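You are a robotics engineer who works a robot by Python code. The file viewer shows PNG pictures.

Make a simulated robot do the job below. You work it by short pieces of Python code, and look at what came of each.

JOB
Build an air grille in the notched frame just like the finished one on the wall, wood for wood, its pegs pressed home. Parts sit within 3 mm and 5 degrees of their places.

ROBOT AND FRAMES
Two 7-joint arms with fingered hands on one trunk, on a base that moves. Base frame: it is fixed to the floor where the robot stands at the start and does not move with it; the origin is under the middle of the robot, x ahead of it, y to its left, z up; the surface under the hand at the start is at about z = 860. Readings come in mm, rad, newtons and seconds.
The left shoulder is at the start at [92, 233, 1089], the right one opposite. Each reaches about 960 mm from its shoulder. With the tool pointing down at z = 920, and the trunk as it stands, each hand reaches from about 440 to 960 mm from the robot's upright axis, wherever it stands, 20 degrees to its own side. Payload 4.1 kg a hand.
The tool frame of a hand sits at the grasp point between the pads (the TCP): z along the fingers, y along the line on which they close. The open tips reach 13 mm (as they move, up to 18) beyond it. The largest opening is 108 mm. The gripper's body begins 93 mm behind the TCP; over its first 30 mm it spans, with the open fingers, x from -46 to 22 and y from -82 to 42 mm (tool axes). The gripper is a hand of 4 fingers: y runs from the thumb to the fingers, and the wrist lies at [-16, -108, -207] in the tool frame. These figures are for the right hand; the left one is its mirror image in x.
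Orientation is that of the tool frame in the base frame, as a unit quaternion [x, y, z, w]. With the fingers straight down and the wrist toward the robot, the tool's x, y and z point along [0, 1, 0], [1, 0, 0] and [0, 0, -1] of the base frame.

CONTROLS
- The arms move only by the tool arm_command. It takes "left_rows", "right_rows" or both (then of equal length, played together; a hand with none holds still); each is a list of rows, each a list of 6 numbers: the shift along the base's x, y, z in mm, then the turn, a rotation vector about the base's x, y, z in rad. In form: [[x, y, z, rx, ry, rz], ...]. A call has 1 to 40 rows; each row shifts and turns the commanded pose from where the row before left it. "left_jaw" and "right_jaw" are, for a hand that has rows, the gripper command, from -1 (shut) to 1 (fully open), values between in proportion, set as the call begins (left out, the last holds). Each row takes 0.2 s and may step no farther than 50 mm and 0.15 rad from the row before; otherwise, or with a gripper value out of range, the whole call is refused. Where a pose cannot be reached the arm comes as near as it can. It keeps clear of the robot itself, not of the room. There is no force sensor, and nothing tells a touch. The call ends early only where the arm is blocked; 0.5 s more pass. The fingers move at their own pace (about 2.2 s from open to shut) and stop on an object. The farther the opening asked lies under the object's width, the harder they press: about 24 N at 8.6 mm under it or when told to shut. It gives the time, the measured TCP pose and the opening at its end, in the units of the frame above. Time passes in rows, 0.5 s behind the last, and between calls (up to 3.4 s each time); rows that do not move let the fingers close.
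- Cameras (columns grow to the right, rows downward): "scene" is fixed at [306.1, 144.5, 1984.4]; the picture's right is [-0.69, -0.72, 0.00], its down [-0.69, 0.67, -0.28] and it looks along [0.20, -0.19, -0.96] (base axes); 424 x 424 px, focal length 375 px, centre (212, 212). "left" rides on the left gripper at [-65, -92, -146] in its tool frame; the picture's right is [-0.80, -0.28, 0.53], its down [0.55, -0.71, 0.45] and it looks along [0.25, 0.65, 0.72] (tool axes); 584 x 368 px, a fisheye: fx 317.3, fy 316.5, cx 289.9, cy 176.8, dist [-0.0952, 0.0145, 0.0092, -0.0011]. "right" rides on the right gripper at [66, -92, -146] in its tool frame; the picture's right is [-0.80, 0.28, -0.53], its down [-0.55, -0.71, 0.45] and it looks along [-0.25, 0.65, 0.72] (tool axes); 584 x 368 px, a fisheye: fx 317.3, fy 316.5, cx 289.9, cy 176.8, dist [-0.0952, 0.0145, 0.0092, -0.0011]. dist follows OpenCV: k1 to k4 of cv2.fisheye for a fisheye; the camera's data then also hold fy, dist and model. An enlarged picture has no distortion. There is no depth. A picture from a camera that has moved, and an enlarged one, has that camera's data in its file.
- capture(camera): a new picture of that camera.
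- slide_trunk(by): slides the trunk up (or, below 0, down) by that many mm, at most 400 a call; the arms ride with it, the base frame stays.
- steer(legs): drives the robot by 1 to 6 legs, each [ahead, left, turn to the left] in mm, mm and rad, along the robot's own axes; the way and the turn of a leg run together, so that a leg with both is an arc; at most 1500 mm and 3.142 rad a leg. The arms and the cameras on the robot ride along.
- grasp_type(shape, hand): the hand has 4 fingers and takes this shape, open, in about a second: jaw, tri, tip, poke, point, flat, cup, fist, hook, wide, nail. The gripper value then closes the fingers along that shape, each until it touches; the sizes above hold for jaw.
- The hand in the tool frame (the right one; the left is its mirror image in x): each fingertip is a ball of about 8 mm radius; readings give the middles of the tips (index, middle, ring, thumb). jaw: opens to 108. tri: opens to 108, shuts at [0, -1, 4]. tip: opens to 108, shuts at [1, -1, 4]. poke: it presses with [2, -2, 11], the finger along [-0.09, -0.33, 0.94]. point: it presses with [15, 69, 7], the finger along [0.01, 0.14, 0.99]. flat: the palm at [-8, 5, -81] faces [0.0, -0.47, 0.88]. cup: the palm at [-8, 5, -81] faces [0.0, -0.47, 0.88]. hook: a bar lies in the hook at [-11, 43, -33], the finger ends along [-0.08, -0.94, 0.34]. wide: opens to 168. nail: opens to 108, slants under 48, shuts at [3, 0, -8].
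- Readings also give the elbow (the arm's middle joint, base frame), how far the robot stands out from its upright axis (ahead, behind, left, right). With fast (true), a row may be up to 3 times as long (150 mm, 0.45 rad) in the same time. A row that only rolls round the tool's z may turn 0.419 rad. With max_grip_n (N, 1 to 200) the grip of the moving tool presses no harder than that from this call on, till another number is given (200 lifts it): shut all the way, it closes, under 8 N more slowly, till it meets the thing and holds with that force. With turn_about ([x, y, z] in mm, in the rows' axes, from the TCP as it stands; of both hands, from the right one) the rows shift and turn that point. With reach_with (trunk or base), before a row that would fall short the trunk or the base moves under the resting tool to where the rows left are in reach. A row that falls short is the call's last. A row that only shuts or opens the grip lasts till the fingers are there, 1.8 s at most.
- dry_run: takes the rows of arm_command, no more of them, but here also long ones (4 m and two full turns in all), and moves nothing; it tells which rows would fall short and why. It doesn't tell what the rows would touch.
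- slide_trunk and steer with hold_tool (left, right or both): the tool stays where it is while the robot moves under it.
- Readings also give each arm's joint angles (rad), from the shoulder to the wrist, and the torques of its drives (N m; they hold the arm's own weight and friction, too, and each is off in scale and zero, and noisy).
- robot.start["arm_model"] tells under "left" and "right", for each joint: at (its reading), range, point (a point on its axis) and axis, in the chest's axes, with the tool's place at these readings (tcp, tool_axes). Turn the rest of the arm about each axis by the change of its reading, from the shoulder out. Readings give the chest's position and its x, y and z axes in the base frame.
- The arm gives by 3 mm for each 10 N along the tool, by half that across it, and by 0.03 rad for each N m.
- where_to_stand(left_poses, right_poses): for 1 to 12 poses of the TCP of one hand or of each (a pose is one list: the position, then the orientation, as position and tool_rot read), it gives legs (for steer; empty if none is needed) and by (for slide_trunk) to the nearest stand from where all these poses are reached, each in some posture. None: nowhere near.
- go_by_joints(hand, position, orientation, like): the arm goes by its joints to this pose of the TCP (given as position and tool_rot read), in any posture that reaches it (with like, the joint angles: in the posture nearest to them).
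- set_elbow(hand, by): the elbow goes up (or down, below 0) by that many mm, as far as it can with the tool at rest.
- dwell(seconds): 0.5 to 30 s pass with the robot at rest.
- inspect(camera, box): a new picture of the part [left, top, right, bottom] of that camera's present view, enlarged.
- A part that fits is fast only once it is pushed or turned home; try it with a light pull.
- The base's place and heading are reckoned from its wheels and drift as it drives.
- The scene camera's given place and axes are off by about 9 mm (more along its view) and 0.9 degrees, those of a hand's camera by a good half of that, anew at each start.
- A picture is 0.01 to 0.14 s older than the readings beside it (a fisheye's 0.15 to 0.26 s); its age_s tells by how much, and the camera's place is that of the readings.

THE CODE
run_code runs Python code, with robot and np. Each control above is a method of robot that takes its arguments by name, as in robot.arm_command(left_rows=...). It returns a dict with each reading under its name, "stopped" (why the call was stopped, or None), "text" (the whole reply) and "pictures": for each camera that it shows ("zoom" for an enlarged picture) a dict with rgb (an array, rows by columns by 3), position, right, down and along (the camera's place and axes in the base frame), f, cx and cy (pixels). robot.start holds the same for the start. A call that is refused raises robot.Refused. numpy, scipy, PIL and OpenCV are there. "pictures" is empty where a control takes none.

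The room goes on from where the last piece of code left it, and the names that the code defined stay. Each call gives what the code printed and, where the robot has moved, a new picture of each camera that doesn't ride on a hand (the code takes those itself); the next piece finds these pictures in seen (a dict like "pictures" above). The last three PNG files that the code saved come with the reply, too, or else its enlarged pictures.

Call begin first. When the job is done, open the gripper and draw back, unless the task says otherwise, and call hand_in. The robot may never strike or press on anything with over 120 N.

Request:
begin()

```text
The code runs in /workdir/runs/start0.
clock: 0.0
left_position: [664.2, 113.3, 1164.6]
left_tool_rot: [0.707, 0.707, 0.0, -0.001]
left_finger_gap: 107.6
left_shape: jaw
left_fingertips: [[-9.4, 60.7, 3.7], [10.1, 62.1, 4.1], [28.2, 62.0, -0.5], [7.7, -60.8, 1.8]]
left_joint angles: [1.574, 0.773, -0.703, 1.78, 1.173, -1.93, 1.136]
left_joint torques: [25.21, 7.84, 7.02, 1.38, -1.45, 0.19, 0.56]
left_elbow: [444.2, 377.5, 1157.8]
right_position: [438.2, -333.9, 1140.6]
right_tool_rot: [0.707, 0.707, 0.001, -0.001]
right_finger_gap: 107.7
right_shape: jaw
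right_fingertips: [[8.9, 60.5, 4.3], [-10.4, 62.3, 4.5], [-27.7, 62.2, 0.0], [-6.9, -61.0, 1.7]]
right_joint angles: [1.094, 1.634, -0.211, 2.026, -1.464, 1.74, -2.393]
right_joint torques: [9.73, 7.19, 7.95, -3.26, 0.27, -0.69, -0.07]
right_elbow: [189.1, -596.6, 1172.3]
trunk travel left (down, up): [-575.0, 365.0]
robot x, y, heading: [3.1, 6.5, -0.004]
stands out: [747.0, 289.0, 451.0, 669.0]
chest position: [4.3, -2.0, 1068.7]
chest axes: [[1.0, 0.0, -0.0037], [0.0, 1.0, 0.0012], [0.0037, -0.0012, 1.0]]
at 0 s; pictures: scene
```

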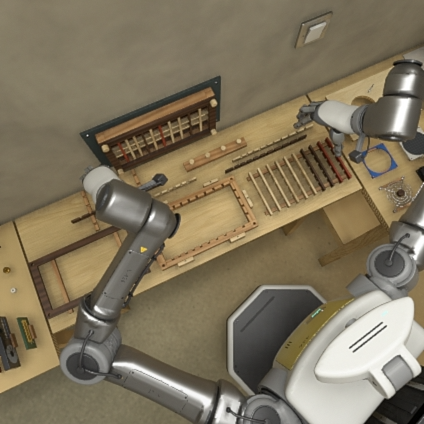

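```python
from PIL import Image
import json
print(robot.start.keys())
print(robot.start['arm_model'])
def save(p,name):
    Image.fromarray(np.asarray(p['rgb']).astype(np.uint8)).save(name)
def info(p):
    print({k:(v if k!='rgb' else np.asarray(v).shape) for k,v in p.items()})
r=robot.inspect(camera='scene',box=[75,60,235,200]); info(r['pictures']['zoom']); save(r['pictures']['zoom'],'a.png')
r=robot.inspect(camera='scene',box=[140,120,280,280]); save(r['pictures']['zoom'],'b.png')
r=robot.inspect(camera='scene',box=[220,100,370,250]); save(r['pictures']['zoom'],'c.png')
```

```text
dict_keys(['stopped', 'text', 'clock', 'left_position', 'left_tool_rot', 'left_finger_gap', 'left_shape', 'left_fingertips', 'left_joint angles', 'left_joint torques', 'left_elbow', 'right_position', 'right_tool_rot', 'right_finger_gap', 'right_shape', 'right_fingertips', 'right_joint angles', 'right_joint torques', 'right_elbow', 'trunk travel left (down, up)', 'robot x, y, heading', 'stands out', 'chest position', 'chest axes', 'pictures', 'arm_model'])
{'left': {'at': [1.57411, 0.77353, -0.70407, 1.78006, 1.17304, -1.92999, 1.13691], 'range': [[-1.15192, 2.96706], [-0.40143, 2.56563], [-2.56563, 2.56563], [0.03491, 2.51327], [-2.86234, 2.86234], [-2.00713, 2.00713], [-3.00197, 3.00197]], 'point': [[66.0, 166.9, 0.4], [87.7, 234.1, 21.2], [189.8, 284.0, 37.3], [437.4, 376.2, 92.7], [477.2, 294.8, 155.5], [546.6, 131.8, 308.0], [579.9, 131.7, 264.3]], 'axis': [[0.0011, -0.9557, -0.2944], [-0.0069, -0.2944, 0.9557], [-0.8894, -0.435, -0.1404], [0.3528, -0.458, -0.8159], [-0.0994, 0.8487, -0.5194], [-0.7211, -0.4212, -0.5502], [-0.607, 0.001, 0.7947]], 'slides': [False, False, False, False, False, False, False], 'tcp': [656.1, 115.3, 101.8], 'tool_axes': [[-0.0001, 1.0, -0.0013], [1.0, 0.0001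, 0.0065], [0.0065, -0.0013, -1.0]]}, 'right': {'at': [1.09345, 1.6331, -0.21118, 2.02668, -1.46433, 1.74044, -2.39285], 'range': [[-1.15192, 2.96706], [-0.40143, 2.56563], [-2.56563, 2.56563], [0.03491, 2.51327], [-2.86234, 2.86234], [-2.00713, 2.00713], [-3.00197, 3.00197]], 'point': [[66.0, -164.4, 0.7], [85.3, -234.5, 12.1], [109.2, -344.8, 33.5], [184.9, -593.4, 106.2], [249.3, -545.9, 181.9], [320.0, -347.4, 283.3], [353.3, -347.5, 239.6]], 'axis': [[-0.0011, -0.955, 0.2966], [-0.4562, -0.2635, -0.85], [0.2085, -0.9602, 0.1857], [-0.7502, -0.0352, 0.6602], [0.4716, 0.6714, 0.5717], [-0.5406, 0.7323, -0.4142], [0.6071, -0.0013, -0.7946]], 'slides': [False, False, False, False, False, False, False], 'tcp': [429.6, -331.5, 77.0], 'tool_axes': [[0.0005, 1.0, -0.0012], [1.0, -0.0005, 0.0066], [0.0066, -0.0012, -1.0]]}}
{'position': array([ 306.1,  144.5, 1984.4]), 'right': array([-0.6922, -0.7217,  0.    ]), 'down': array([-0.6933,  0.665 , -0.2777]), 'along': array([ 0.2004, -0.1922, -0.9607]), 'f': 994.8, 'cx': 363.0, 'cy': 429.3, 'age_s': 0.05, 'rgb': (424, 424, 3)}
at 0 s; pictures: a.png, b.png, c.png
```

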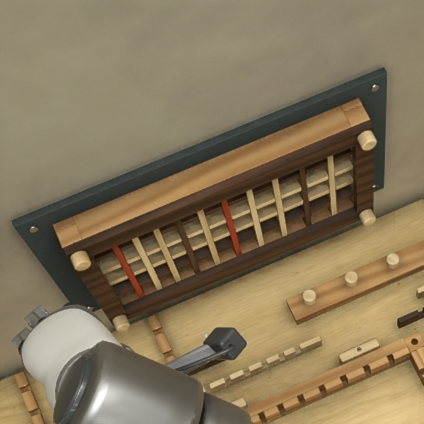

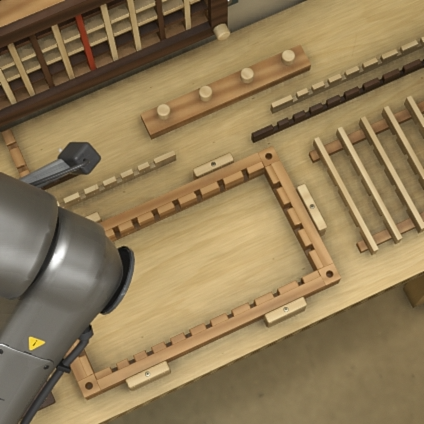

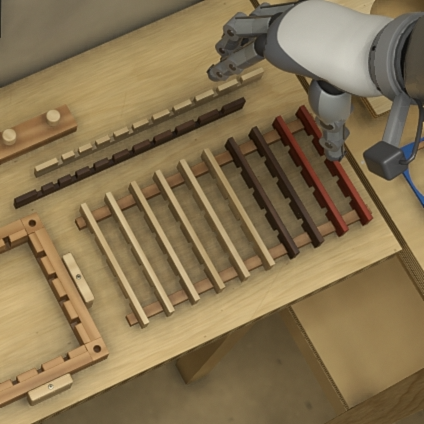

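```python
r=robot.capture(camera='left'); info(r['pictures']['left']); save(r['pictures']['left'],'a.png')
r=robot.capture(camera='right'); save(r['pictures']['right'],'b.png')
r=robot.inspect(camera='scene',box=[10,170,170,330]); save(r['pictures']['zoom'],'c.png')
print(r['text'])
```

```text
{'position': array([ 573. ,   46.7, 1310.8]), 'right': array([-0.2827, -0.7978, -0.5324]), 'down': array([-0.7063,  0.5488, -0.4473]), 'along': array([ 0.6491,  0.2497, -0.7187]), 'f': 317.3, 'cx': 289.9, 'cy': 176.8, 'fy': 316.5, 'dist': array([-0.0952,  0.0145,  0.0092, -0.0011]), 'model': 'fisheye', 'age_s': 0.23, 'rgb': (368, 584, 3)}
2.65 times; it has an f, cx and cy of its own
at 0 s; pictures: a.png, b.png, c.png
```

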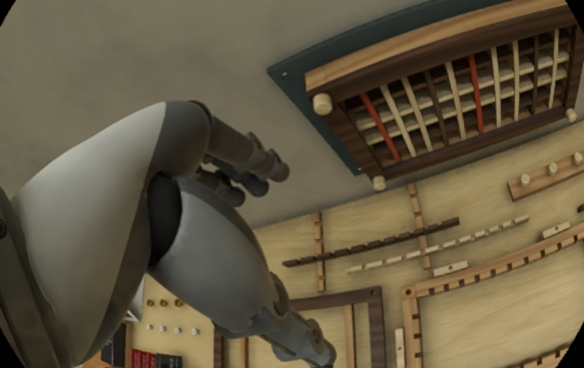

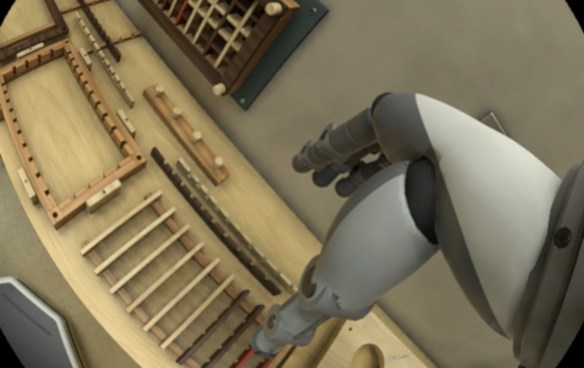

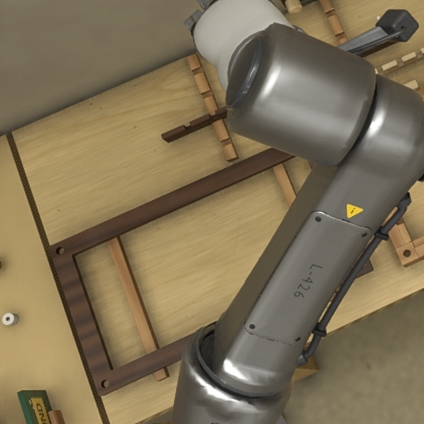

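```python
import cv2
from scipy.spatial.transform import Rotation as Rot
np.set_printoptions(precision=3,suppress=True,linewidth=160)
def camR(p): return np.array([p['right'],p['down'],p['along']],float)
def orth(M):
    u,s,vt=np.linalg.svd(M); return u@vt
def proj(p,P):
    P=np.asarray(P,float); c=(P-np.asarray(p['position']))@orth(camR(p)).T
    if p.get('model')=='fisheye':
        r=np.hypot(c[...,0],c[...,1]); th=np.arctan2(r,c[...,2]); k=p['dist']
        td=th*(1+k[0]*th**2+k[1]*th**4+k[2]*th**6+k[3]*th**8); s=td/np.maximum(r,1e-9)
        return np.stack([p['f']*c[...,0]*s+p['cx'],p['fy']*c[...,1]*s+p['cy']],-1)
    return np.stack([p['f']*c[...,0]/c[...,2]+p['cx'],p.get('fy',p['f'])*c[...,1]/c[...,2]+p['cy']],-1)
def ray(p,uv):
    uv=np.asarray(uv,float)
    x=(uv[...,0]-p['cx'])/p['f']; y=(uv[...,1]-p['cy'])/p.get('fy',p['f'])
    if p.get('model')=='fisheye':
        td=np.hypot(x,y); k=p['dist']; th=td.copy()
        for i in range(20):
            f=th*(1+k[0]*th**2+k[1]*th**4+k[2]*th**6+k[3]*th**8)-td
            d=1+3*k[0]*th**2+5*k[1]*th**4+7*k[2]*th**6+9*k[3]*th**8
            th=th-f/d
        s=np.sin(th)/np.maximum(td,1e-9); c=np.stack([x*s,y*s,np.cos(th)],-1)
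    else:
        c=np.stack([x,y,np.ones_like(x)],-1); c=c/np.linalg.norm(c,axis=-1,keepdims=True)
    return c@orth(camR(p))
def back(p,uv,z):
    d=ray(p,uv); o=np.asarray(p['position'],float)
    t=(z-o[2])/d[...,2]; return o+d*t[...,None]
s0=robot.capture(camera='scene')['pictures']['scene']
print(back(s0,[[160,270],[258,226],[232,177],[32,264],[361,188],[306,96],[16,219]],860))
a=back(s0,[[306,96],[16,219]],860); d=a[1]-a[0]; print(np.degrees(np.arctan2(d[1],d[0])))
```

```text
[[ 518.048  156.265  860.   ]
 [ 410.001 -151.753  860.   ]
 [ 580.55  -207.523  860.   ]
 [ 797.075  421.284  860.   ]
 [ 270.308 -476.977  860.   ]
 [ 616.239 -598.879  860.   ]
 [ 945.093  373.832  860.   ]]
71.32059869783382
at 0 s; pictures: none, as the robot has not moved
```

```python
r=robot.inspect(camera='left',box=[290,0,584,200]); info(r['pictures']['zoom']); save(r['pictures']['zoom'],'a.png')
r=robot.inspect(camera='left',box=[270,170,570,368]); save(r['pictures']['zoom'],'b.png')
r=robot.inspect(camera='right',box=[0,0,300,368]); save(r['pictures']['zoom'],'c.png')
```

```text
{'position': array([ 573. ,   46.7, 1310.8]), 'right': array([-0.283, -0.798, -0.532]), 'down': array([-0.706,  0.549, -0.447]), 'along': array([ 0.649,  0.25 , -0.719]), 'f': 257.4, 'cx': 31.7, 'cy': 551.9, 'age_s': 0.23, 'rgb': (584, 584, 3)}
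at 0 s; pictures: a.png, b.png, c.png
```

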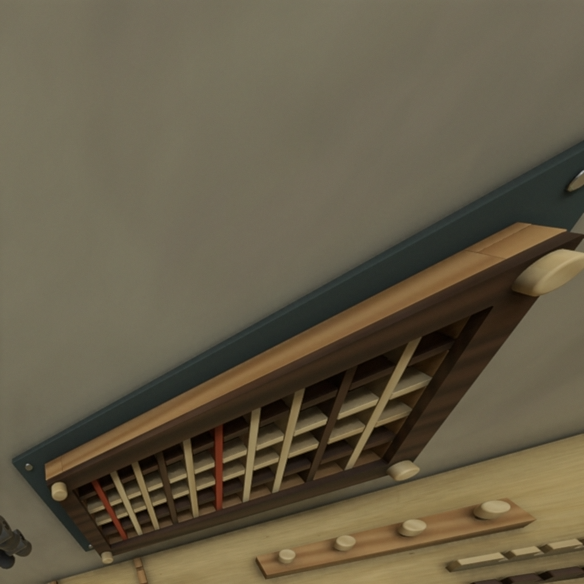

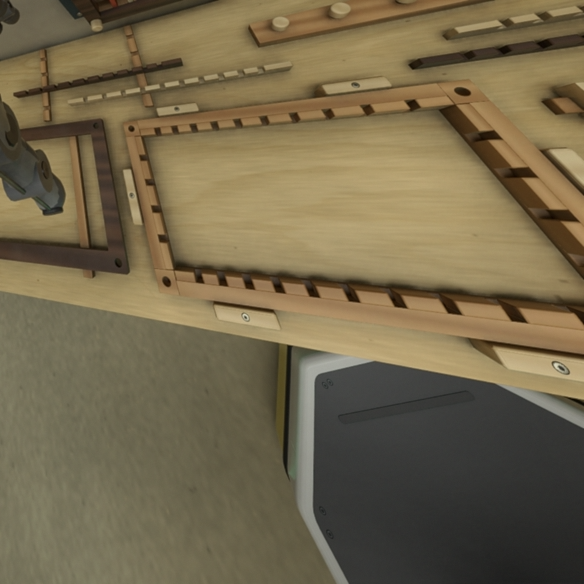

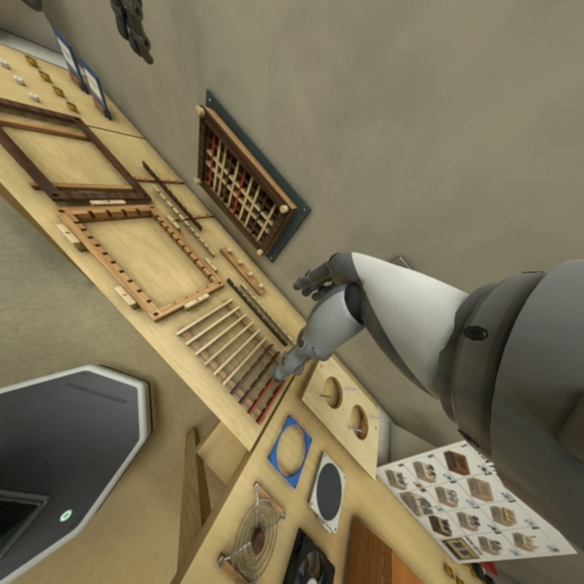

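```python
S={}
def upd(r):
    global S
    for k,v in r.items():
        if k not in ('pictures','text'): S[k]=v
    return r
upd(robot.start)
def pose(h): return np.array(S[h+'_position'],float), Rot.from_quat(S[h+'_tool_rot'])
rows=[[-15,45,8,0,0,0]]*10
print(robot.dry_run(left_rows=rows)['text'])
r=upd(robot.arm_command(left_rows=rows)); print(r['text'])
```

```text
every row is in reach
left fingertips at the last pose, as now bent (base frame): [[575.0, 555.0, 1242.0], [576.0, 574.0, 1242.0], [576.0, 592.0, 1246.0], [453.0, 571.0, 1244.0]]
clock: 3.1
left_position: [517.1, 563.8, 1246.3]
left_tool_rot: [0.707, 0.707, -0.001, 0.0]
left_finger_gap: 107.6
left_shape: jaw
left_fingertips: [[-9.4, 60.7, 3.7], [10.1, 62.1, 4.1], [28.2, 62.0, -0.5], [7.7, -60.8, 1.8]]
left_joint angles: [1.408, 1.744, -0.588, 1.6, 1.717, -1.7, 0.318]
left_joint torques: [13.55, 7.12, 6.41, 0.49, -1.12, 0.42, 0.61]
left_elbow: [164.2, 588.9, 1210.7]
right_position: [438.5, -332.2, 1141.7]
right_tool_rot: [0.707, 0.707, -0.001, -0.001]
right_finger_gap: 107.7
right_shape: jaw
right_fingertips: [[8.9, 60.5, 4.3], [-10.4, 62.3, 4.5], [-27.7, 62.2, 0.0], [-6.9, -61.0, 1.7]]
right_joint angles: [1.091, 1.632, -0.213, 2.025, -1.466, 1.738, -2.395]
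right_joint torques: [10.06, 6.8, 7.28, -3.48, 0.24, -0.67, -0.04]
right_elbow: [189.8, -597.3, 1171.0]
left joints allow a turn about the tool's z of: [1.047, -0.873]
trunk travel left (down, up): [-575.0, 365.0]
robot x, y, heading: [3.1, 6.5, -0.004]
stands out: [598.0, 289.0, 659.0, 667.0]
chest position: [2.5, -0.0, 1069.6]
chest axes: [[1.0, 0.0001, -0.0027], [-0.0001, 1.0, -0.0004], [0.0027, 0.0004, 1.0]]
at 3 s; pictures: scene
```

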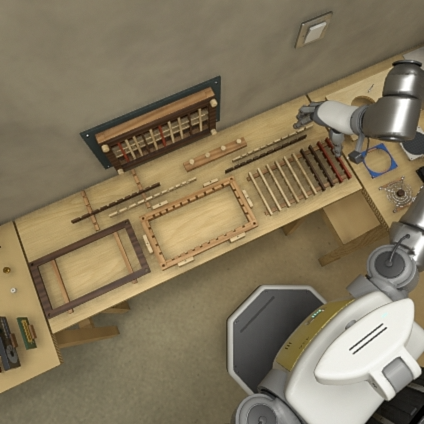

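```python
from PIL import ImageDraw
PHI=np.radians(-19.5)
def Rz(a): return Rot.from_rotvec([0,0,a]).as_matrix()
def T2B(P,phi=None): return np.asarray(P,float)@Rz(PHI if phi is None else phi).T
def B2T(P,phi=None): return np.asarray(P,float)@Rz(PHI if phi is None else phi)
def zoomset(cam,boxes):
    return [robot.inspect(camera=cam,box=list(map(float,b)))['pictures']['zoom'] for b in boxes]
def sample(pics,P):
    out=np.zeros(P.shape[:2]+(3,),np.float32); w=np.zeros(P.shape[:2],np.float32)
    for p in pics:
        uv=proj(p,P).astype(np.float32); im=np.asarray(p['rgb']).astype(np.float32); H,W=im.shape[:2]
        front=((P-p['position'])@np.asarray(p['along']))>0
        m=np.clip(np.minimum(np.minimum(uv[...,0],W-1-uv[...,0]),np.minimum(uv[...,1],H-1-uv[...,1])),0,20)*front
        m=m.astype(np.float32)
        out+=cv2.remap(im,uv[...,0],uv[...,1],cv2.INTER_CUBIC)*m[...,None]; w+=m
    return np.clip(out/np.maximum(w,1e-6)[...,None],0,255).astype(np.uint8)
def topview(pics,u0,u1,v0,v1,z,s=2,name=None,grid=50,marks=None,gain=1,f=None):
    us=u1-np.arange(int((u1-u0)*s))/s; vs=v1-np.arange(int((v1-v0)*s))/s
    V,U=np.meshgrid(vs,us); P=(f or T2B)(np.stack([U,V,np.full_like(U,z)],-1))
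    a=sample(pics,P)
    if gain!=1: a=(255*(a/255.)**(1/gain)).astype(np.uint8)
    im=Image.fromarray(a); d=ImageDraw.Draw(im)
    if grid:
        for u in np.arange(np.ceil(u0/grid)*grid,u1,grid):
            y=(u1-u)*s; d.line([0,y,8,y],fill=(0,255,255)); d.text((10,y-5),'%d'%u,fill=(0,255,255))
            for v in np.arange(np.ceil(v0/grid)*grid,v1,grid):
                x=(v1-v)*s; d.line([x-2,y,x+2,y],fill=(0,255,255)); d.line([x,y-2,x,y+2],fill=(0,255,255))
        for v in np.arange(np.ceil(v0/grid)*grid,v1,grid):
            x=(v1-v)*s; d.line([x,0,x,8],fill=(0,255,255)); d.text((x-8,10),'%d'%v,fill=(0,255,255))
    for m in marks or []:
        x=(v1-m[1])*s;y=(u1-m[0])*s; d.line([x-4,y,x+4,y],fill=(255,0,255)); d.line([x,y-4,x,y+4],fill=(255,0,255))
    if name: im.save(name)
    return a
def scene_tiles(x0,y0,x1,y1,skip=None):
    bs=[]
    for x in np.arange(x0,x1-10,62):
        for y in np.arange(y0,y1-10,62):
            xx=min(x,424-71); yy=min(y,424-71)
            if skip and skip(xx+35,yy+35): continue
            bs.append([xx,yy,xx+71,yy+71])
    return zoomset('scene',bs)
def offbench(x,y):
    t=B2T(back(s0,[x,y],860.)); return t[0]<290 or t[0]>1060
import time; t=time.time()
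M0=scene_tiles(10,60,380,330,offbench); print(len(M0),time.time()-t, M0[0]['f'])
topview(M0,360,830,150,750,870,2,'a.png');topview(M0,360,830,-200,400,870,2,'b.png');topview(M0,360,830,-500,100,870,2,'c.png');
```

```text
22 12.05599045753479 2241.8
at 3 s; pictures: a.png, b.png, c.png
```

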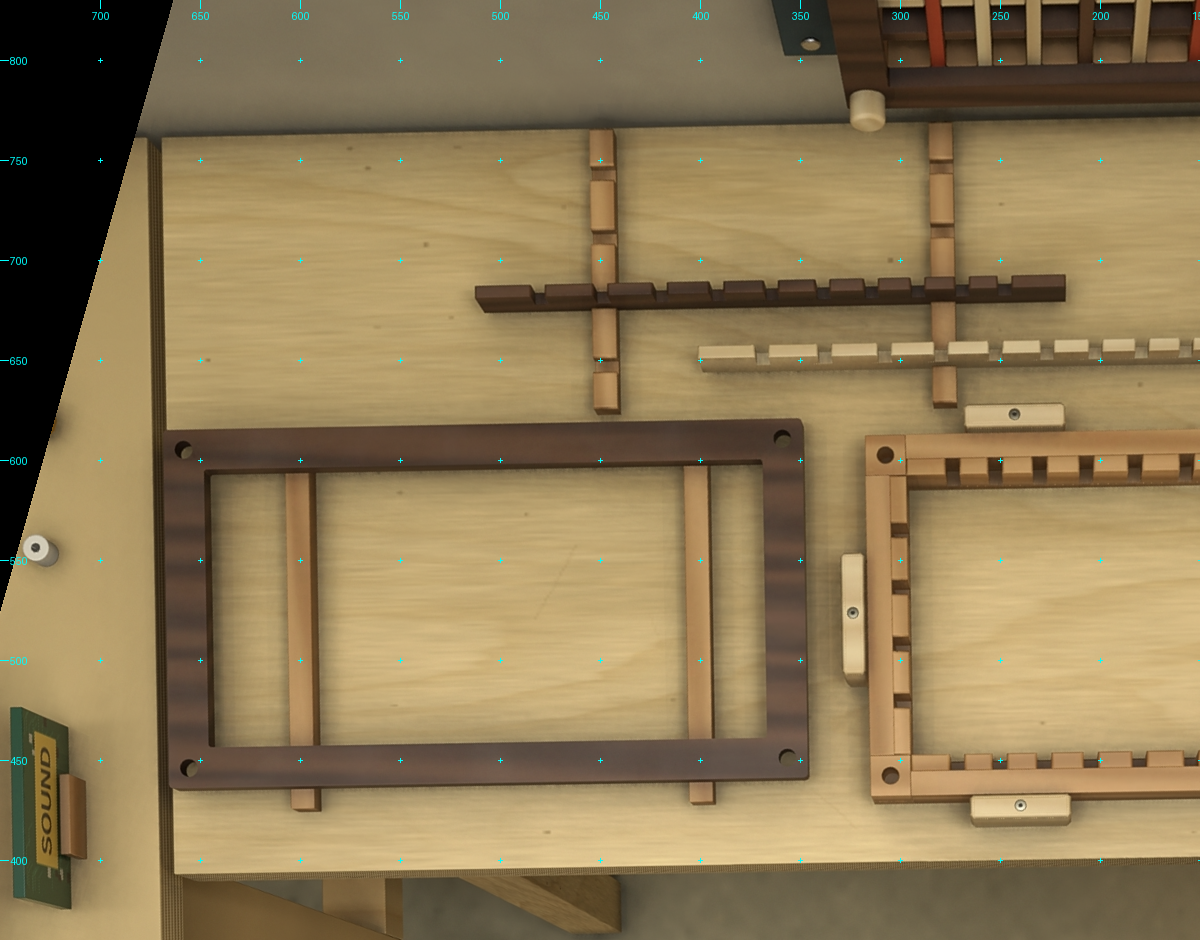

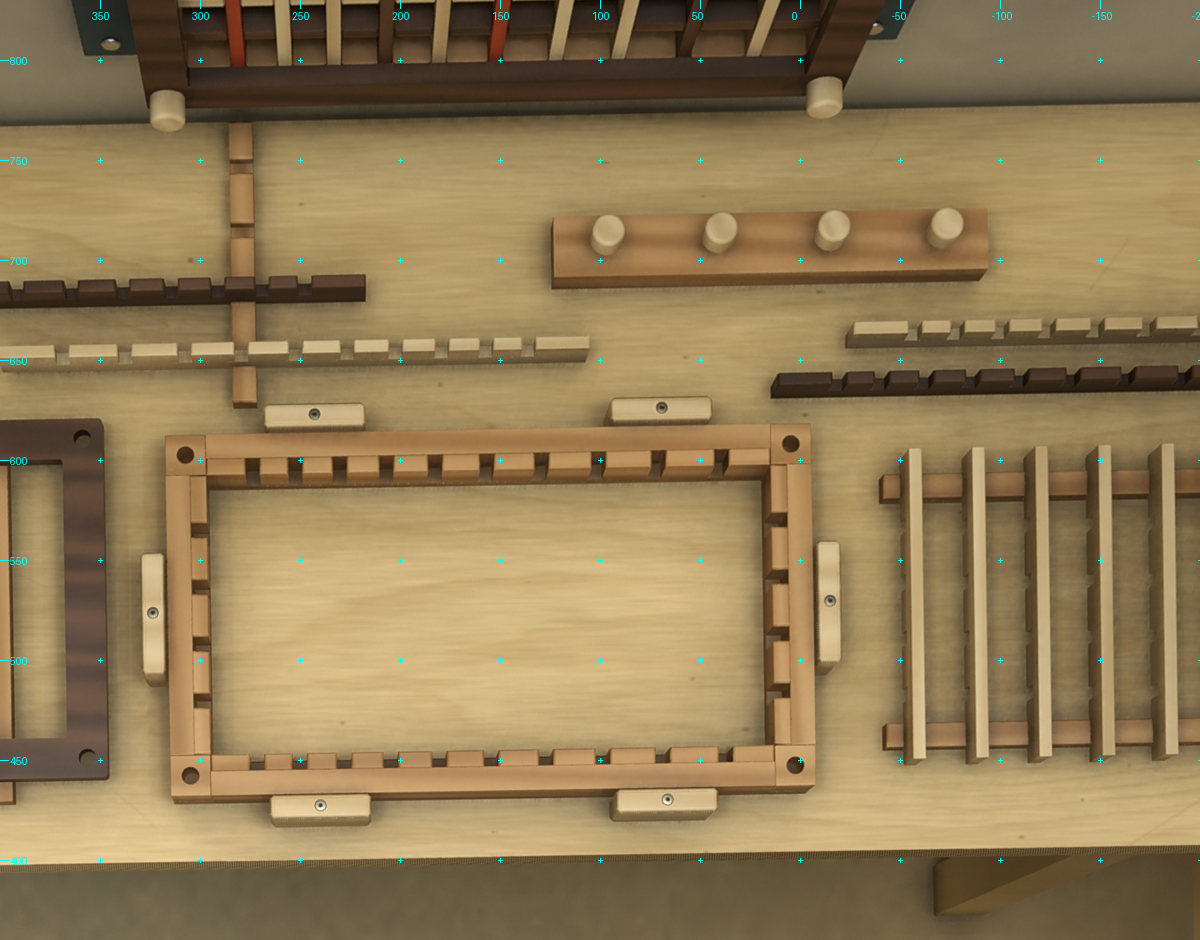

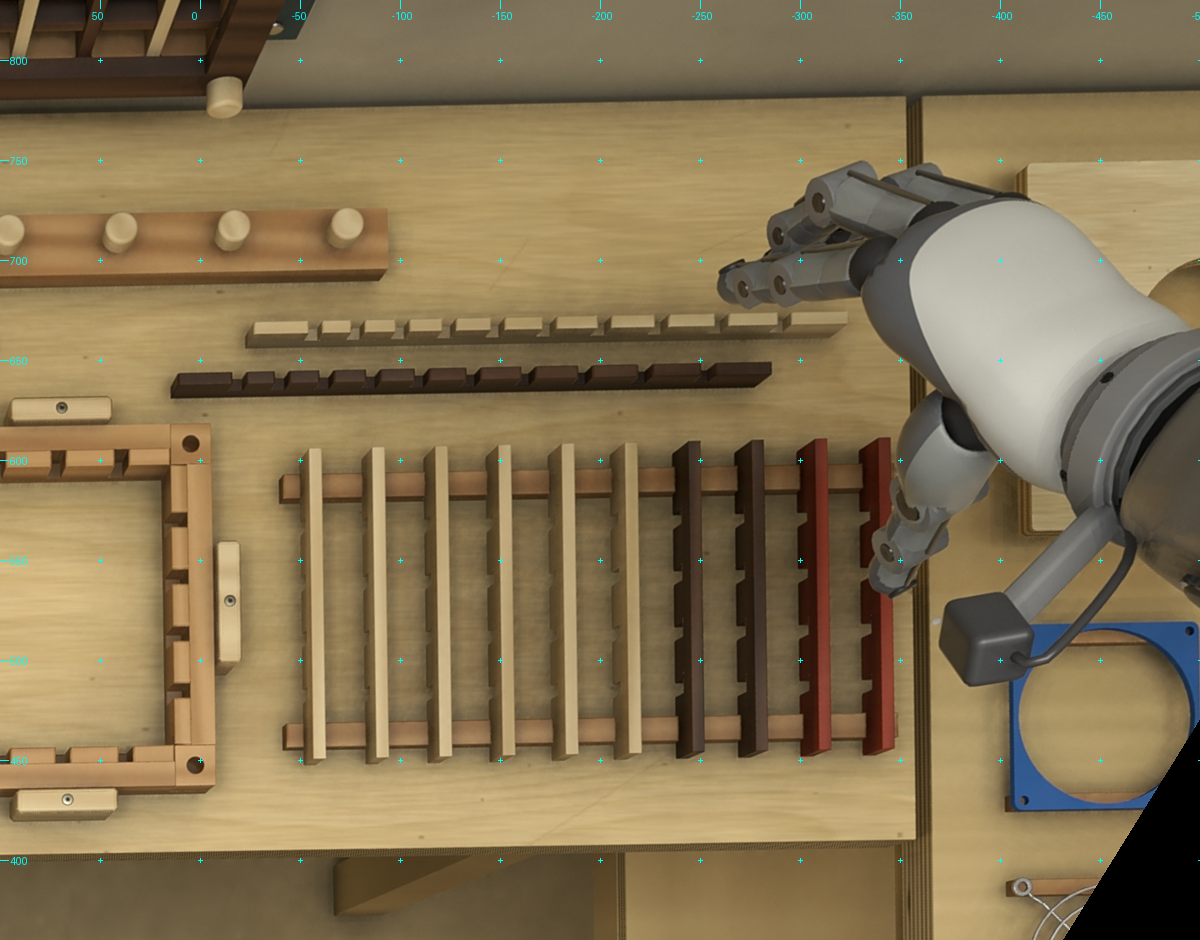

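```python
PHI=np.radians(-18.4)
def wallview(pics,u,v0,v1,z0,z1,s=3,name=None,gain=1.3):
    zs=z1-np.arange(int((z1-z0)*s))/s; vs=v1-np.arange(int((v1-v0)*s))/s
    V,Z=np.meshgrid(vs,zs); P=T2B(np.stack([np.full_like(V,u),V,Z],-1))
    a=sample(pics,P); a=(255*(a/255.)**(1/gain)).astype(np.uint8)
    if name: Image.fromarray(a).save(name)
    return a
wallview(M0,740,-60,360,900,1200,3,'a.png')
R0=Rot.from_matrix(np.array([[0,1,0],[1,0,0],[0,0,-1.]]).T)
def ori(yaw_deg,tilt=0,roll=0):
    # yaw relative to bench frame
    return Rot.from_rotvec([0,0,PHI+np.radians(yaw_deg)])*R0*Rot.from_rotvec([np.radians(tilt),0,0])*Rot.from_rotvec([0,np.radians(roll),0])
def P7(u,v,z,yaw): return list(T2B([u,v,z]))+list(ori(yaw).as_quat())
rp=[P7(530,-345,880,90),P7(530,270,880,90),P7(530,30,880,90),P7(670,-180,870,0),P7(480,150,880,0),P7(710,-80,890,0),P7(440,0,890,0),P7(525,350,880,90)]
lp=[P7(680,355,875,0),P7(480,150,880,0),P7(525,650,880,-90),P7(525,300,880,-90),P7(525,150,890,-90),P7(440,300,890,0)]
print(robot.where_to_stand(left_poses=lp,right_poses=rp)['text'])
```

```text
legs: [[150.0, 150.0, 0.0]]
by: -200.0
at 3 s; pictures: scene, a.png
```

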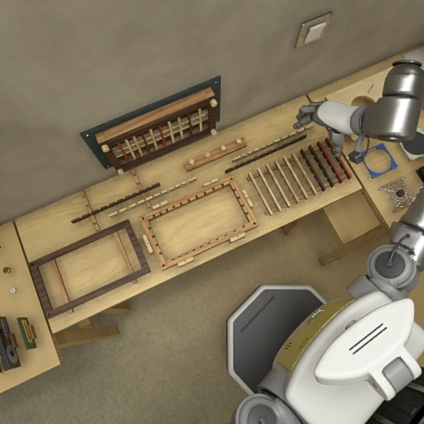

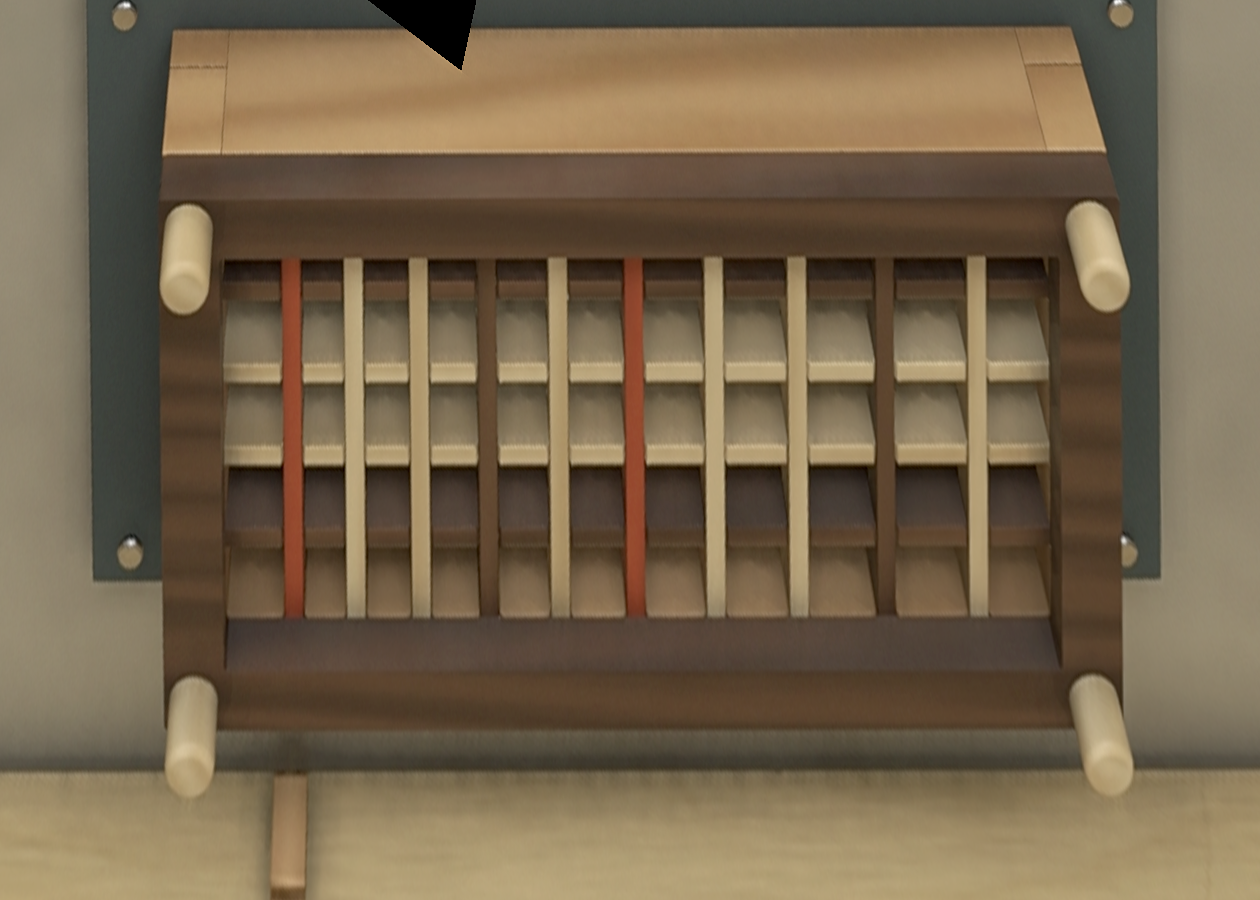

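```python
AM=robot.start['arm_model']
from scipy.optimize import least_squares
def rod(ax,a):
    K=np.array([[0,-ax[2],ax[1]],[ax[2],0,-ax[0]],[-ax[1],ax[0],0]]); return np.eye(3)+np.sin(a)*K+(1-np.cos(a))*K@K
AMn={h:dict(at=np.array(AM[h]['at']),rg=np.array(AM[h]['range']),pt=np.array(AM[h]['point']),ax=np.array(AM[h]['axis'])/np.linalg.norm(AM[h]['axis'],axis=1)[:,None],tcp=np.array(AM[h]['tcp']),R=orth(np.array(AM[h]['tool_axes']).T)) for h in('left','right')}
def fk(h,q,full=False):
    m=AMn[h]; R=np.eye(3); t=np.zeros(3); pts=[];axs=[]
    for i in range(7):
        pts.append(R@m['pt'][i]+t); axs.append(R@m['ax'][i])
        Ri=rod(m['ax'][i],q[i]-m['at'][i]); t=R@(m['pt'][i]-Ri@m['pt'][i])+t; R=R@Ri
    if full: return R@m['tcp']+t,R@m['R'],np.array(pts),np.array(axs)
    return R@m['tcp']+t,R@m['R']
def ik(h,p,R,q0,it=60,center=0.15):
    m=AMn[h]; q=np.array(q0,float); mid=m['rg'].mean(1); half=(m['rg'][:,1]-m['rg'][:,0])/2
    for k in range(it):
        pp,RR,pts,axs=fk(h,q,True)
        e=np.r_[(p-pp)/300,Rot.from_matrix(R@RR.T).as_rotvec()]
        J=np.r_[np.cross(axs,pp-pts).T/300,axs.T]
        Jp=J.T@np.linalg.inv(J@J.T+1e-3*np.eye(6))
        dq=Jp@e
        if k<it-8: dq+=(np.eye(7)-np.linalg.pinv(J)@J)@(-center*((q-mid)/half)**5*3)
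        n=np.abs(dq).max(); 
        if n>0.3: dq*=0.3/n
        q=np.clip(q+dq,m['rg'][:,0],m['rg'][:,1])
    pp,RR,pts,axs=fk(h,q,True)
    err=np.linalg.norm(p-pp)+300*Rot.from_matrix(R@RR.T).magnitude()
    return q,err,np.minimum(q-m['rg'][:,0],m['rg'][:,1]-q).min(),pts
C=np.array(S['chest axes']); print(C.T@fk('left',S['left_joint angles'])[0]+S['chest position'],S['left_position'])
def reach(h,uvz,yaw,stand,tilt=0):
    # stand=(u,v,chest z), facing the bench
    p=np.array(uvz,float)-np.array(stand,float); R=(Rot.from_rotvec([0,0,-PHI])*ori(yaw,tilt)).as_matrix()
    best=None
    for q0 in [S[h+'_joint angles'],robot.start[h+'_joint angles']]:
        q,e,mg,pts=ik(h,p,R,q0)
        if best is None or (e<1,mg)>(best[1]<1,best[2]): best=(q,e,mg,pts)
    return best
tests=[('right',(530,-345,885),90),('right',(530,270,885),90),('right',(530,30,885),90),('right',(670,-180,870),0),('right',(480,150,880),0),('right',(710,-80,890),0),('right',(440,0,890),0),('right',(525,350,880),90),
('left',(680,355,875),0),('left',(480,150,880),0),('left',(525,650,880),-90),('left',(525,300,880),-90),('left',(525,150,890),-90),('left',(440,300,890),0)]
for st in [(0,150,1070),(0,150,1200),(0,150,950),(-80,150,1070),(-80,150,1200),(60,150,1200)]:
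    print(st,[ '%.0f/%.2f'%reach(h,p,y,st)[1:3] for h,p,y in tests])
```

```text
[ 510.712  565.096 1249.216] [517.1, 563.8, 1246.3]
(0, 150, 1070) ['609/0.00', '187/0.00', '286/0.00', '0/0.62', '0/0.41', '0/0.76', '0/0.07', '176/0.00', '0/0.50', '0/0.06', '0/0.46', '0/0.36', '0/0.41', '202/0.00']
(0, 150, 1200) ['692/0.00', '227/0.00', '347/0.00', '0/0.81', '0/0.46', '0/0.83', '0/0.10', '214/0.00', '0/0.62', '0/0.19', '0/0.57', '0/0.42', '0/0.47', '68/0.00']
(0, 150, 950) ['586/0.00', '167/0.00', '240/0.00', '0/0.47', '0/0.47', '0/0.61', '0/0.18', '162/0.00', '0/0.52', '0/0.08', '0/0.33', '0/0.43', '0/0.48', '154/0.00']
(-80, 150, 1070) ['778/0.00', '281/0.00', '357/0.00', '0/0.41', '0/0.63', '0/0.52', '0/0.32', '281/0.00', '0/0.82', '0/0.28', '0/0.39', '0/0.66', '0/0.71', '10/0.00']
(-80, 150, 1200) ['849/0.00', '332/0.00', '416/0.00', '0/0.51', '0/0.64', '0/0.62', '0/0.34', '336/0.00', '0/0.90', '0/0.40', '0/0.48', '0/0.72', '0/0.77', '0/0.11']
(60, 150, 1200) ['637/0.00', '145/0.00', '301/0.00', '0/0.68', '0/0.32', '0/0.69', '43/0.00', '125/0.00', '0/0.42', '0/0.05', '0/0.65', '0/0.23', '0/0.28', '134/0.00']
at 3 s; pictures: none, as the robot has not moved
```

```python
QL=np.array(S['left_joint angles']); QL0=np.array(robot.start['left_joint angles'])
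def reach(h,uvz,yaw,stand,tilt=0):
    p=np.array(uvz,float)-np.array(stand,float); R=(Rot.from_rotvec([0,0,-PHI])*ori(yaw,tilt)).as_matrix()
    best=None
    for q0 in [QL,QL0]:
        q,e,mg,pts=ik(h,p,R,q0)
        if best is None or (e<1,mg)>(best[1]<1,best[2]): best=(q,e,mg,pts)
    return best
for st in [(0,150,1070),(0,150,1200),(-80,150,1070),(-80,150,1200),(-50,120,1200),(-50,120,1300)]:
    print(st,[ '%.0f/%.2f'%reach(h,p,y,st)[1:3] for h,p,y in tests])
for h,p,y in tests:
    q,e,mg,pts=reach(h,p,y,(-50,120,1200)); print(h,p,y,q,pts[3]+[-50,120,1200])
```

```text
(0, 150, 1070) ['0/0.45', '0/0.59', '0/0.38', '0/0.51', '0/0.05', '0/0.61', '204/0.00', '0/0.75', '0/0.50', '0/0.06', '0/0.46', '0/0.36', '0/0.41', '202/0.00']
(0, 150, 1200) ['0/0.57', '0/0.67', '0/0.43', '0/0.63', '0/0.19', '0/0.71', '68/0.00', '0/0.70', '0/0.62', '0/0.19', '0/0.57', '0/0.42', '0/0.47', '68/0.00']
(-80, 150, 1070) ['0/0.38', '0/0.88', '0/0.68', '0/0.82', '0/0.28', '0/0.86', '11/0.00', '0/0.70', '0/0.82', '0/0.28', '0/0.39', '0/0.66', '0/0.71', '10/0.00']
(-80, 150, 1200) ['0/0.48', '0/0.80', '0/0.74', '0/0.93', '0/0.40', '0/0.95', '0/0.11', '0/0.62', '0/0.90', '0/0.40', '0/0.48', '0/0.72', '0/0.77', '0/0.11']
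(-50, 120, 1200) ['0/0.56', '0/0.77', '0/0.62', '0/0.79', '0/0.37', '0/0.89', '0/0.05', '0/0.59', '0/0.80', '0/0.27', '0/0.47', '0/0.61', '0/0.63', '0/0.02']
(-50, 120, 1300) ['0/0.61', '0/0.69', '0/0.75', '0/0.97', '0/0.41', '0/0.99', '0/0.27', '0/0.50', '0/0.98', '0/0.43', '0/0.51', '0/0.75', '0/0.76', '0/0.23']
right (530, -345, 885) 90 [ 0.685  1.227 -0.611  1.417  1.988 -1.449 -1.365] [ 204.661 -449.847 1128.718]
right (530, 270, 885) 90 [ 1.204  0.37  -1.189  1.606  1.367 -0.981 -0.195] [ 399.418 -149.303 1093.994]
right (530, 30, 885) 90 [ 0.964  0.856 -0.988  1.893  1.565 -1.071 -0.498] [ 322.794 -339.921 1093.152]
right (670, -180, 870) 0 [ 0.864  1.001 -1.044  1.722  0.712 -1.05   1.032] [ 279.111 -387.914 1095.458]
right (480, 150, 880) 0 [ 1.297  0.543 -1.608  2.147  0.592 -1.585  1.975] [ 401.986 -202.657 1136.642]
right (710, -80, 890) 0 [ 1.061  0.823 -1.18   1.603  0.725 -1.116  1.139] [ 343.497 -320.129 1110.597]
right (440, 0, 890) 0 [ 1.029  0.932 -1.484  2.461  0.42  -1.593  1.795] [ 316.965 -356.067 1112.535]
right (525, 350, 880) 90 [ 1.282  0.185 -1.238  1.414  1.365 -0.935 -0.173] [ 401.549  -72.194 1102.373]
left (680, 355, 875) 0 [ 0.961  0.902 -1.13   1.709  0.68  -1.118  1.137] [ 313.995  595.095 1096.221]
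left (480, 150, 880) 0 [ 1.2    0.686 -1.561  2.238  0.526 -1.58   1.889] [ 378.39   505.3   1122.138]
left (525, 650, 880) -90 [ 0.709  1.235 -0.623  1.222  2.012 -1.537 -1.532] [ 207.459  692.202 1133.844]
left (525, 300, 880) -90 [ 0.855  0.998 -0.879  1.899  1.673 -1.119 -0.676] [ 279.193  630.864 1096.13 ]
left (525, 150, 890) -90 [ 1.033  0.752 -1.056  1.886  1.487 -1.046 -0.367] [ 349.168  543.538 1092.061]
left (440, 300, 890) 0 [ 0.874  1.083 -1.351  2.492  0.391 -1.508  1.655] [ 262.43   649.166 1107.026]
at 3 s; pictures: none, as the robot has not moved
```

```python
r=upd(robot.slide_trunk(by=150))
g=T2B([-60,120,0]); 
r=upd(robot.steer(legs=[[g[0]-3,g[1]-6,0],[0,0,PHI+0.004]])); print(r['text'])
```

```text
clock: 8.4
left_position: [642.5, 499.8, 1395.8]
left_tool_rot: [0.809, 0.588, 0.0, 0.0]
left_finger_gap: 107.6
left_shape: jaw
left_fingertips: [[-9.4, 60.7, 3.7], [10.1, 62.1, 4.1], [28.2, 62.0, -0.5], [7.7, -60.8, 1.8]]
left_joint angles: [1.438, 1.751, -0.627, 1.6, 1.726, -1.693, 0.318]
left_joint torques: [13.05, 6.05, 6.66, 0.41, -1.09, 0.57, 0.59]
left_elbow: [312.1, 633.9, 1362.6]
right_position: [291.1, -327.2, 1289.7]
right_tool_rot: [0.81, 0.587, 0.0, -0.001]
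right_finger_gap: 107.7
right_shape: jaw
right_fingertips: [[8.9, 60.5, 4.3], [-10.4, 62.3, 4.5], [-27.7, 62.2, 0.0], [-6.9, -61.0, 1.7]]
right_joint angles: [1.091, 1.63, -0.211, 2.025, -1.466, 1.742, -2.393]
right_joint torques: [9.12, 6.72, 7.01, -3.37, 0.17, -0.61, -0.03]
right_elbow: [-27.8, -499.8, 1320.5]
trunk travel left (down, up): [-725.0, 215.0]
robot x, y, heading: [-25.3, 123.5, -0.315]
stands out: [598.0, 289.0, 659.0, 667.0]
chest position: [-19.2, 124.4, 1218.7]
chest axes: [[0.9507, -0.31, -0.0026], [0.31, 0.9507, -0.0005], [0.0026, -0.0003, 1.0]]
at 8 s; pictures: scene
```

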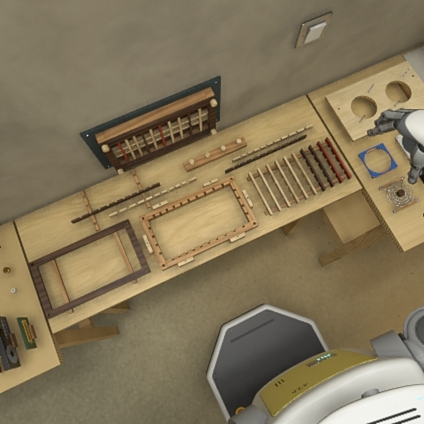

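```python
M0=scene_tiles(10,60,380,330,offbench)
print(B2T(S['right_position']),B2T(S['left_position']),B2T(S['chest position']))
st=B2T(S['chest position'])
q,e,mg,pts=reach('right',(480,-200,1230),20,st); print(q,e,mg)
try:
    r=upd(robot.go_by_joints(hand='right',position=list(T2B([480,-200,1230])),orientation=list(ori(20).as_quat()),like=list(q))); print(r['text'])
except robot.Refused as ex: print(ex)
```

```text
[ 379.498 -218.587 1289.7  ] [ 451.891  677.053 1395.8  ] [ -57.485  111.98  1218.7  ]
[ 1.302  1.638 -0.791  2.254  1.643 -1.247  0.692] 3.515170744963501e-13 0.258854809498259
clock: 13.6
left_position: [642.4, 499.8, 1395.9]
left_tool_rot: [0.809, 0.587, -0.001, -0.001]
left_finger_gap: 107.6
left_shape: jaw
left_fingertips: [[-9.4, 60.7, 3.7], [10.1, 62.1, 4.1], [28.2, 62.0, -0.5], [7.7, -60.8, 1.8]]
left_joint angles: [1.435, 1.752, -0.627, 1.604, 1.728, -1.688, 0.318]
left_joint torques: [12.48, 6.79, 6.48, 0.57, -1.07, 0.54, 0.59]
left_elbow: [310.4, 636.5, 1364.0]
right_position: [390.5, -342.2, 1230.6]
right_tool_rot: [0.697, 0.717, 0.0, 0.001]
right_finger_gap: 107.8
right_shape: jaw
right_fingertips: [[8.9, 60.5, 4.3], [-10.4, 62.3, 4.5], [-27.7, 62.2, 0.0], [-6.9, -61.0, 1.7]]
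right_joint angles: [1.29, 1.658, -0.768, 2.272, 1.648, -1.246, 0.698]
right_joint torques: [11.22, 5.03, 9.51, -3.18, -1.54, 0.49, -0.07]
right_elbow: [-21.0, -496.7, 1335.8]
trunk travel left (down, up): [-725.0, 215.0]
robot x, y, heading: [-25.3, 123.5, -0.315]
stands out: [622.0, 289.0, 659.0, 664.0]
chest position: [-18.8, 123.8, 1219.0]
chest axes: [[0.9508, -0.3099, -0.0027], [0.3099, 0.9508, -0.0004], [0.0027, -0.0004, 1.0]]
at 14 s; pictures: scene, 061_zoom.png, 062_zoom.png, 063_zoom.png
```

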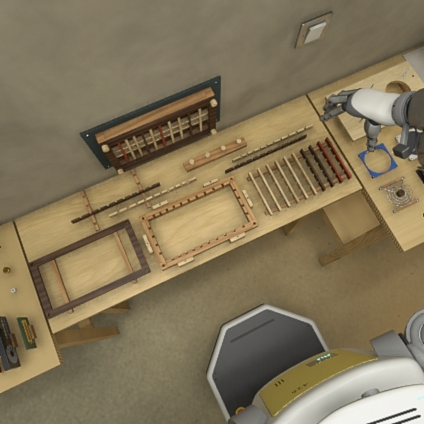

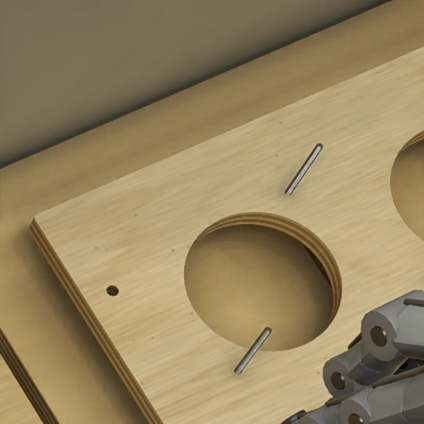

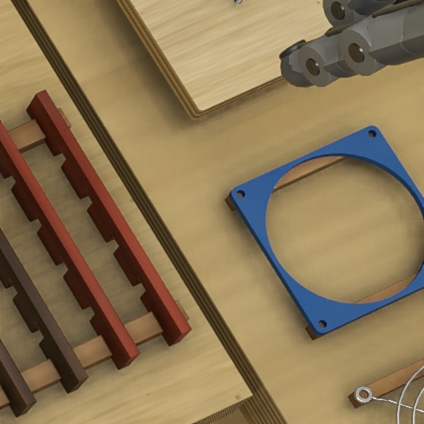

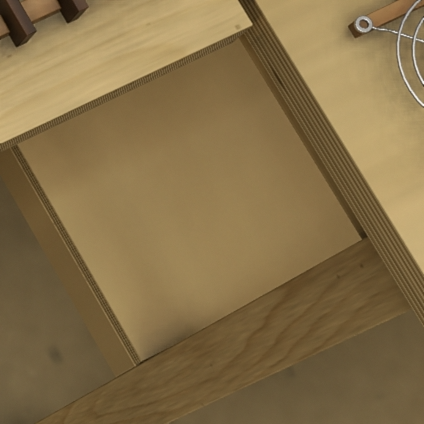

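```python
CMD={'right':(T2B([480,-200,1230]),ori(20)),'left':pose('left')}
def yawof(R):
    M=(Rot.from_rotvec([0,0,-PHI])*R*R0.inv()).as_rotvec(); return np.degrees(M)
def mkrows(h,p,R,n):
    p0,Ra=CMD[h]; d=(p-p0)/n; w=(R*Ra.inv()).as_rotvec()/n
    return [list(map(float,np.r_[d,w]))]*n
def nrows(h,p,R,step,rstep):
    p0,Ra=CMD[h]; return max(1,int(np.ceil(max(np.linalg.norm(p-p0)/step,(R*Ra.inv()).magnitude()/rstep)-1e-9)))
def rep(h):
    p,R=pose(h); pc,Rc=CMD[h]
    return '%s cmd %s meas %s rot %s dRot %s gap %.1f'%(h,np.round(B2T(pc),1),np.round(B2T(p),1),np.round(yawof(R),2),np.round(B2T(np.degrees((R*Rc.inv()).as_rotvec())),2),S[h+'_finger_gap'])
def mv2(tg,step=40,rstep=0.12,jaw=None,pad=0,quiet=False,**kw):
    # tg: {hand:(uvz or None, Rot or None)}
    T={h:(CMD[h][0] if p is None else T2B(p), CMD[h][1] if R is None else R) for h,(p,R) in tg.items()}
    n=max(nrows(h,*T[h],step,rstep) for h in T)
    rows={h:mkrows(h,*T[h],n)+[[0.]*6]*pad for h in T}
    for i in range(0,n+pad,40):
        a={h+'_rows':rows[h][i:i+40] for h in T}
        if jaw is not None:
            for h in T: a[h+'_jaw']=float(jaw[h] if isinstance(jaw,dict) else jaw)
        r=upd(robot.arm_command(**a,**kw))
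        if r['stopped']:
            print('STOPPED',r['stopped']); print(r['text'][:600])
            for h in T: CMD[h]=pose(h); print(rep(h))
            raise RuntimeError('stopped')
    for h in T:
        CMD[h]=T[h]
        if not quiet: print(rep(h))
    return r
def mv(h,p=None,R=None,**kw):
    if R is not None and not isinstance(R,Rot): R=ori(R)
    return mv2({h:(p,R)},**kw)
def cur(h): return B2T(CMD[h][0])
def rel(h,d,dyaw=0,**kw):
    return mv(h,cur(h)+np.array(d,float),Rot.from_rotvec([0,0,np.radians(dyaw)])*CMD[h][1],**kw)
def cap(h):
    r=robot.capture(camera=h); p=r['pictures'][h]; p['tcp']=pose(h); p['hand']=h; return p
mv('right',[480,60,1050],0)
p=cap('right'); save(p,'a.png'); info(p)
```

```text
right cmd [ 480.   60. 1050.] meas [ 479.    58.3 1049.8] rot [0.16 0.03 0.17] dRot [0.16 0.03 0.17] gap 107.8
{'position': array([ 407.4,   -4. , 1195.8]), 'right': array([ 0.02 , -0.848,  0.53 ]), 'down': array([-0.842, -0.3  , -0.448]), 'along': array([ 0.538, -0.438, -0.72 ]), 'f': 317.3, 'cx': 289.9, 'cy': 176.8, 'fy': 316.5, 'dist': array([-0.095,  0.015,  0.009, -0.001]), 'model': 'fisheye', 'age_s': 0.186, 'rgb': (368, 584, 3), 'tcp': (array([ 472.9,  -95.9, 1049.8]), Rotation.from_matrix(array([[ 0.313,  0.95 ,  0.   ],
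                            [ 0.95 , -0.313,  0.003],
                            [ 0.003, -0.   , -1.   ]]))), 'hand': 'right'}
at 16 s; pictures: scene, a.png
```

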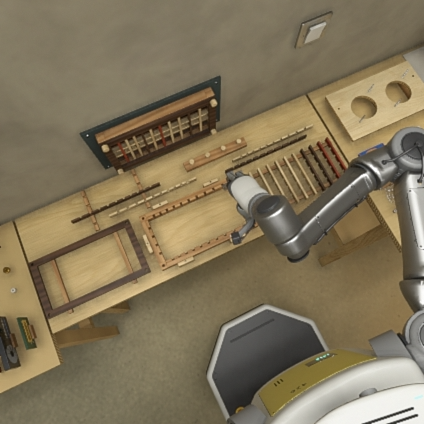

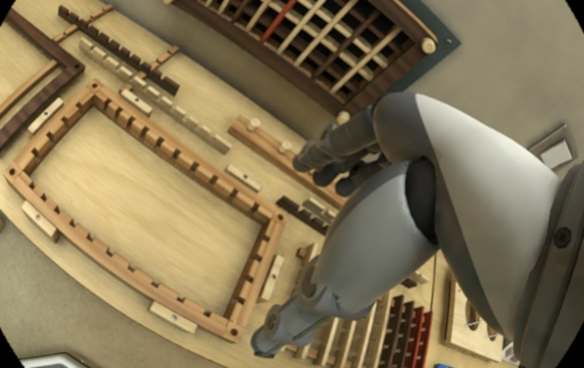

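```python
def zoomat(cam,base,Pb,half):
    # Pb base frame point; half: half size in mm
    d=np.linalg.norm(Pb-base['position']); uv=proj(base,Pb); hp=max(half/d*base['f']*1.15,20)
    H,W=np.asarray(base['rgb']).shape[:2]
    box=[max(0,uv[0]-hp),max(0,uv[1]-hp),min(W,uv[0]+hp),min(H,uv[1]+hp)]
    z=robot.inspect(camera=cam,box=[float(b) for b in box])['pictures']['zoom']
    z['tcp']=base.get('tcp'); z['hand']=cam
    return z
def virt(pics,Pb,half,n=600,up=None,gain=1.2):
    o=np.asarray(pics[0]['position'],float); a=Pb-o; d=np.linalg.norm(a); a=a/d
    upv=np.array([0,0,1.]) if up is None else np.asarray(up,float)
    rt=np.cross(a,upv); rt/=np.linalg.norm(rt); dn=np.cross(a,rt)
    g=(np.arange(n)-(n-1)/2)/(n/2)*half
    X,Y=np.meshgrid(g,g); P=Pb+X[...,None]*rt+Y[...,None]*dn
    im=sample(pics,P); im=(255*(im/255.)**(1/gain)).astype(np.uint8)
    return dict(rgb=im,position=o,right=rt,down=dn,along=a,f=d*(n/2)/half,cx=(n-1)/2,cy=(n-1)/2)
def look(cam,uvz,half,base=None,n=600,up=None,gain=1.2):
    base=base or cap(cam); Pb=T2B(uvz); z=zoomat(cam,base,Pb,half); v=virt([z],Pb,half,n,up,gain); v['src']=z; return v
def sheet(ims,name,cols=2):
    ims=[np.asarray(i['rgb']) if isinstance(i,dict) else i for i in ims]
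    H=max(i.shape[0] for i in ims); W=max(i.shape[1] for i in ims); rows=(len(ims)+cols-1)//cols
    o=np.zeros((rows*(H+4),cols*(W+4),3),np.uint8)
    for k,i in enumerate(ims):
        y=(k//cols)*(H+4);x=(k%cols)*(W+4); o[y:y+i.shape[0],x:x+i.shape[1]]=i
    Image.fromarray(o).save(name)
ims=[look('right',P,45,p) for P in [(590,40,875),(460,40,875),(590,280,875),(650,160,870)]]
print([i['src']['f'] for i in ims])
sheet(ims,'a.png')
ims=[look('right',P,45,p) for P in [(680,290,875),(700,70,875),(590,370,875),(630,-10,870)]]
sheet(ims,'b.png')
```

```text
[2068.3, 1275.2, 1163.0, 1965.6]
at 16 s; pictures: a.png, b.png
```

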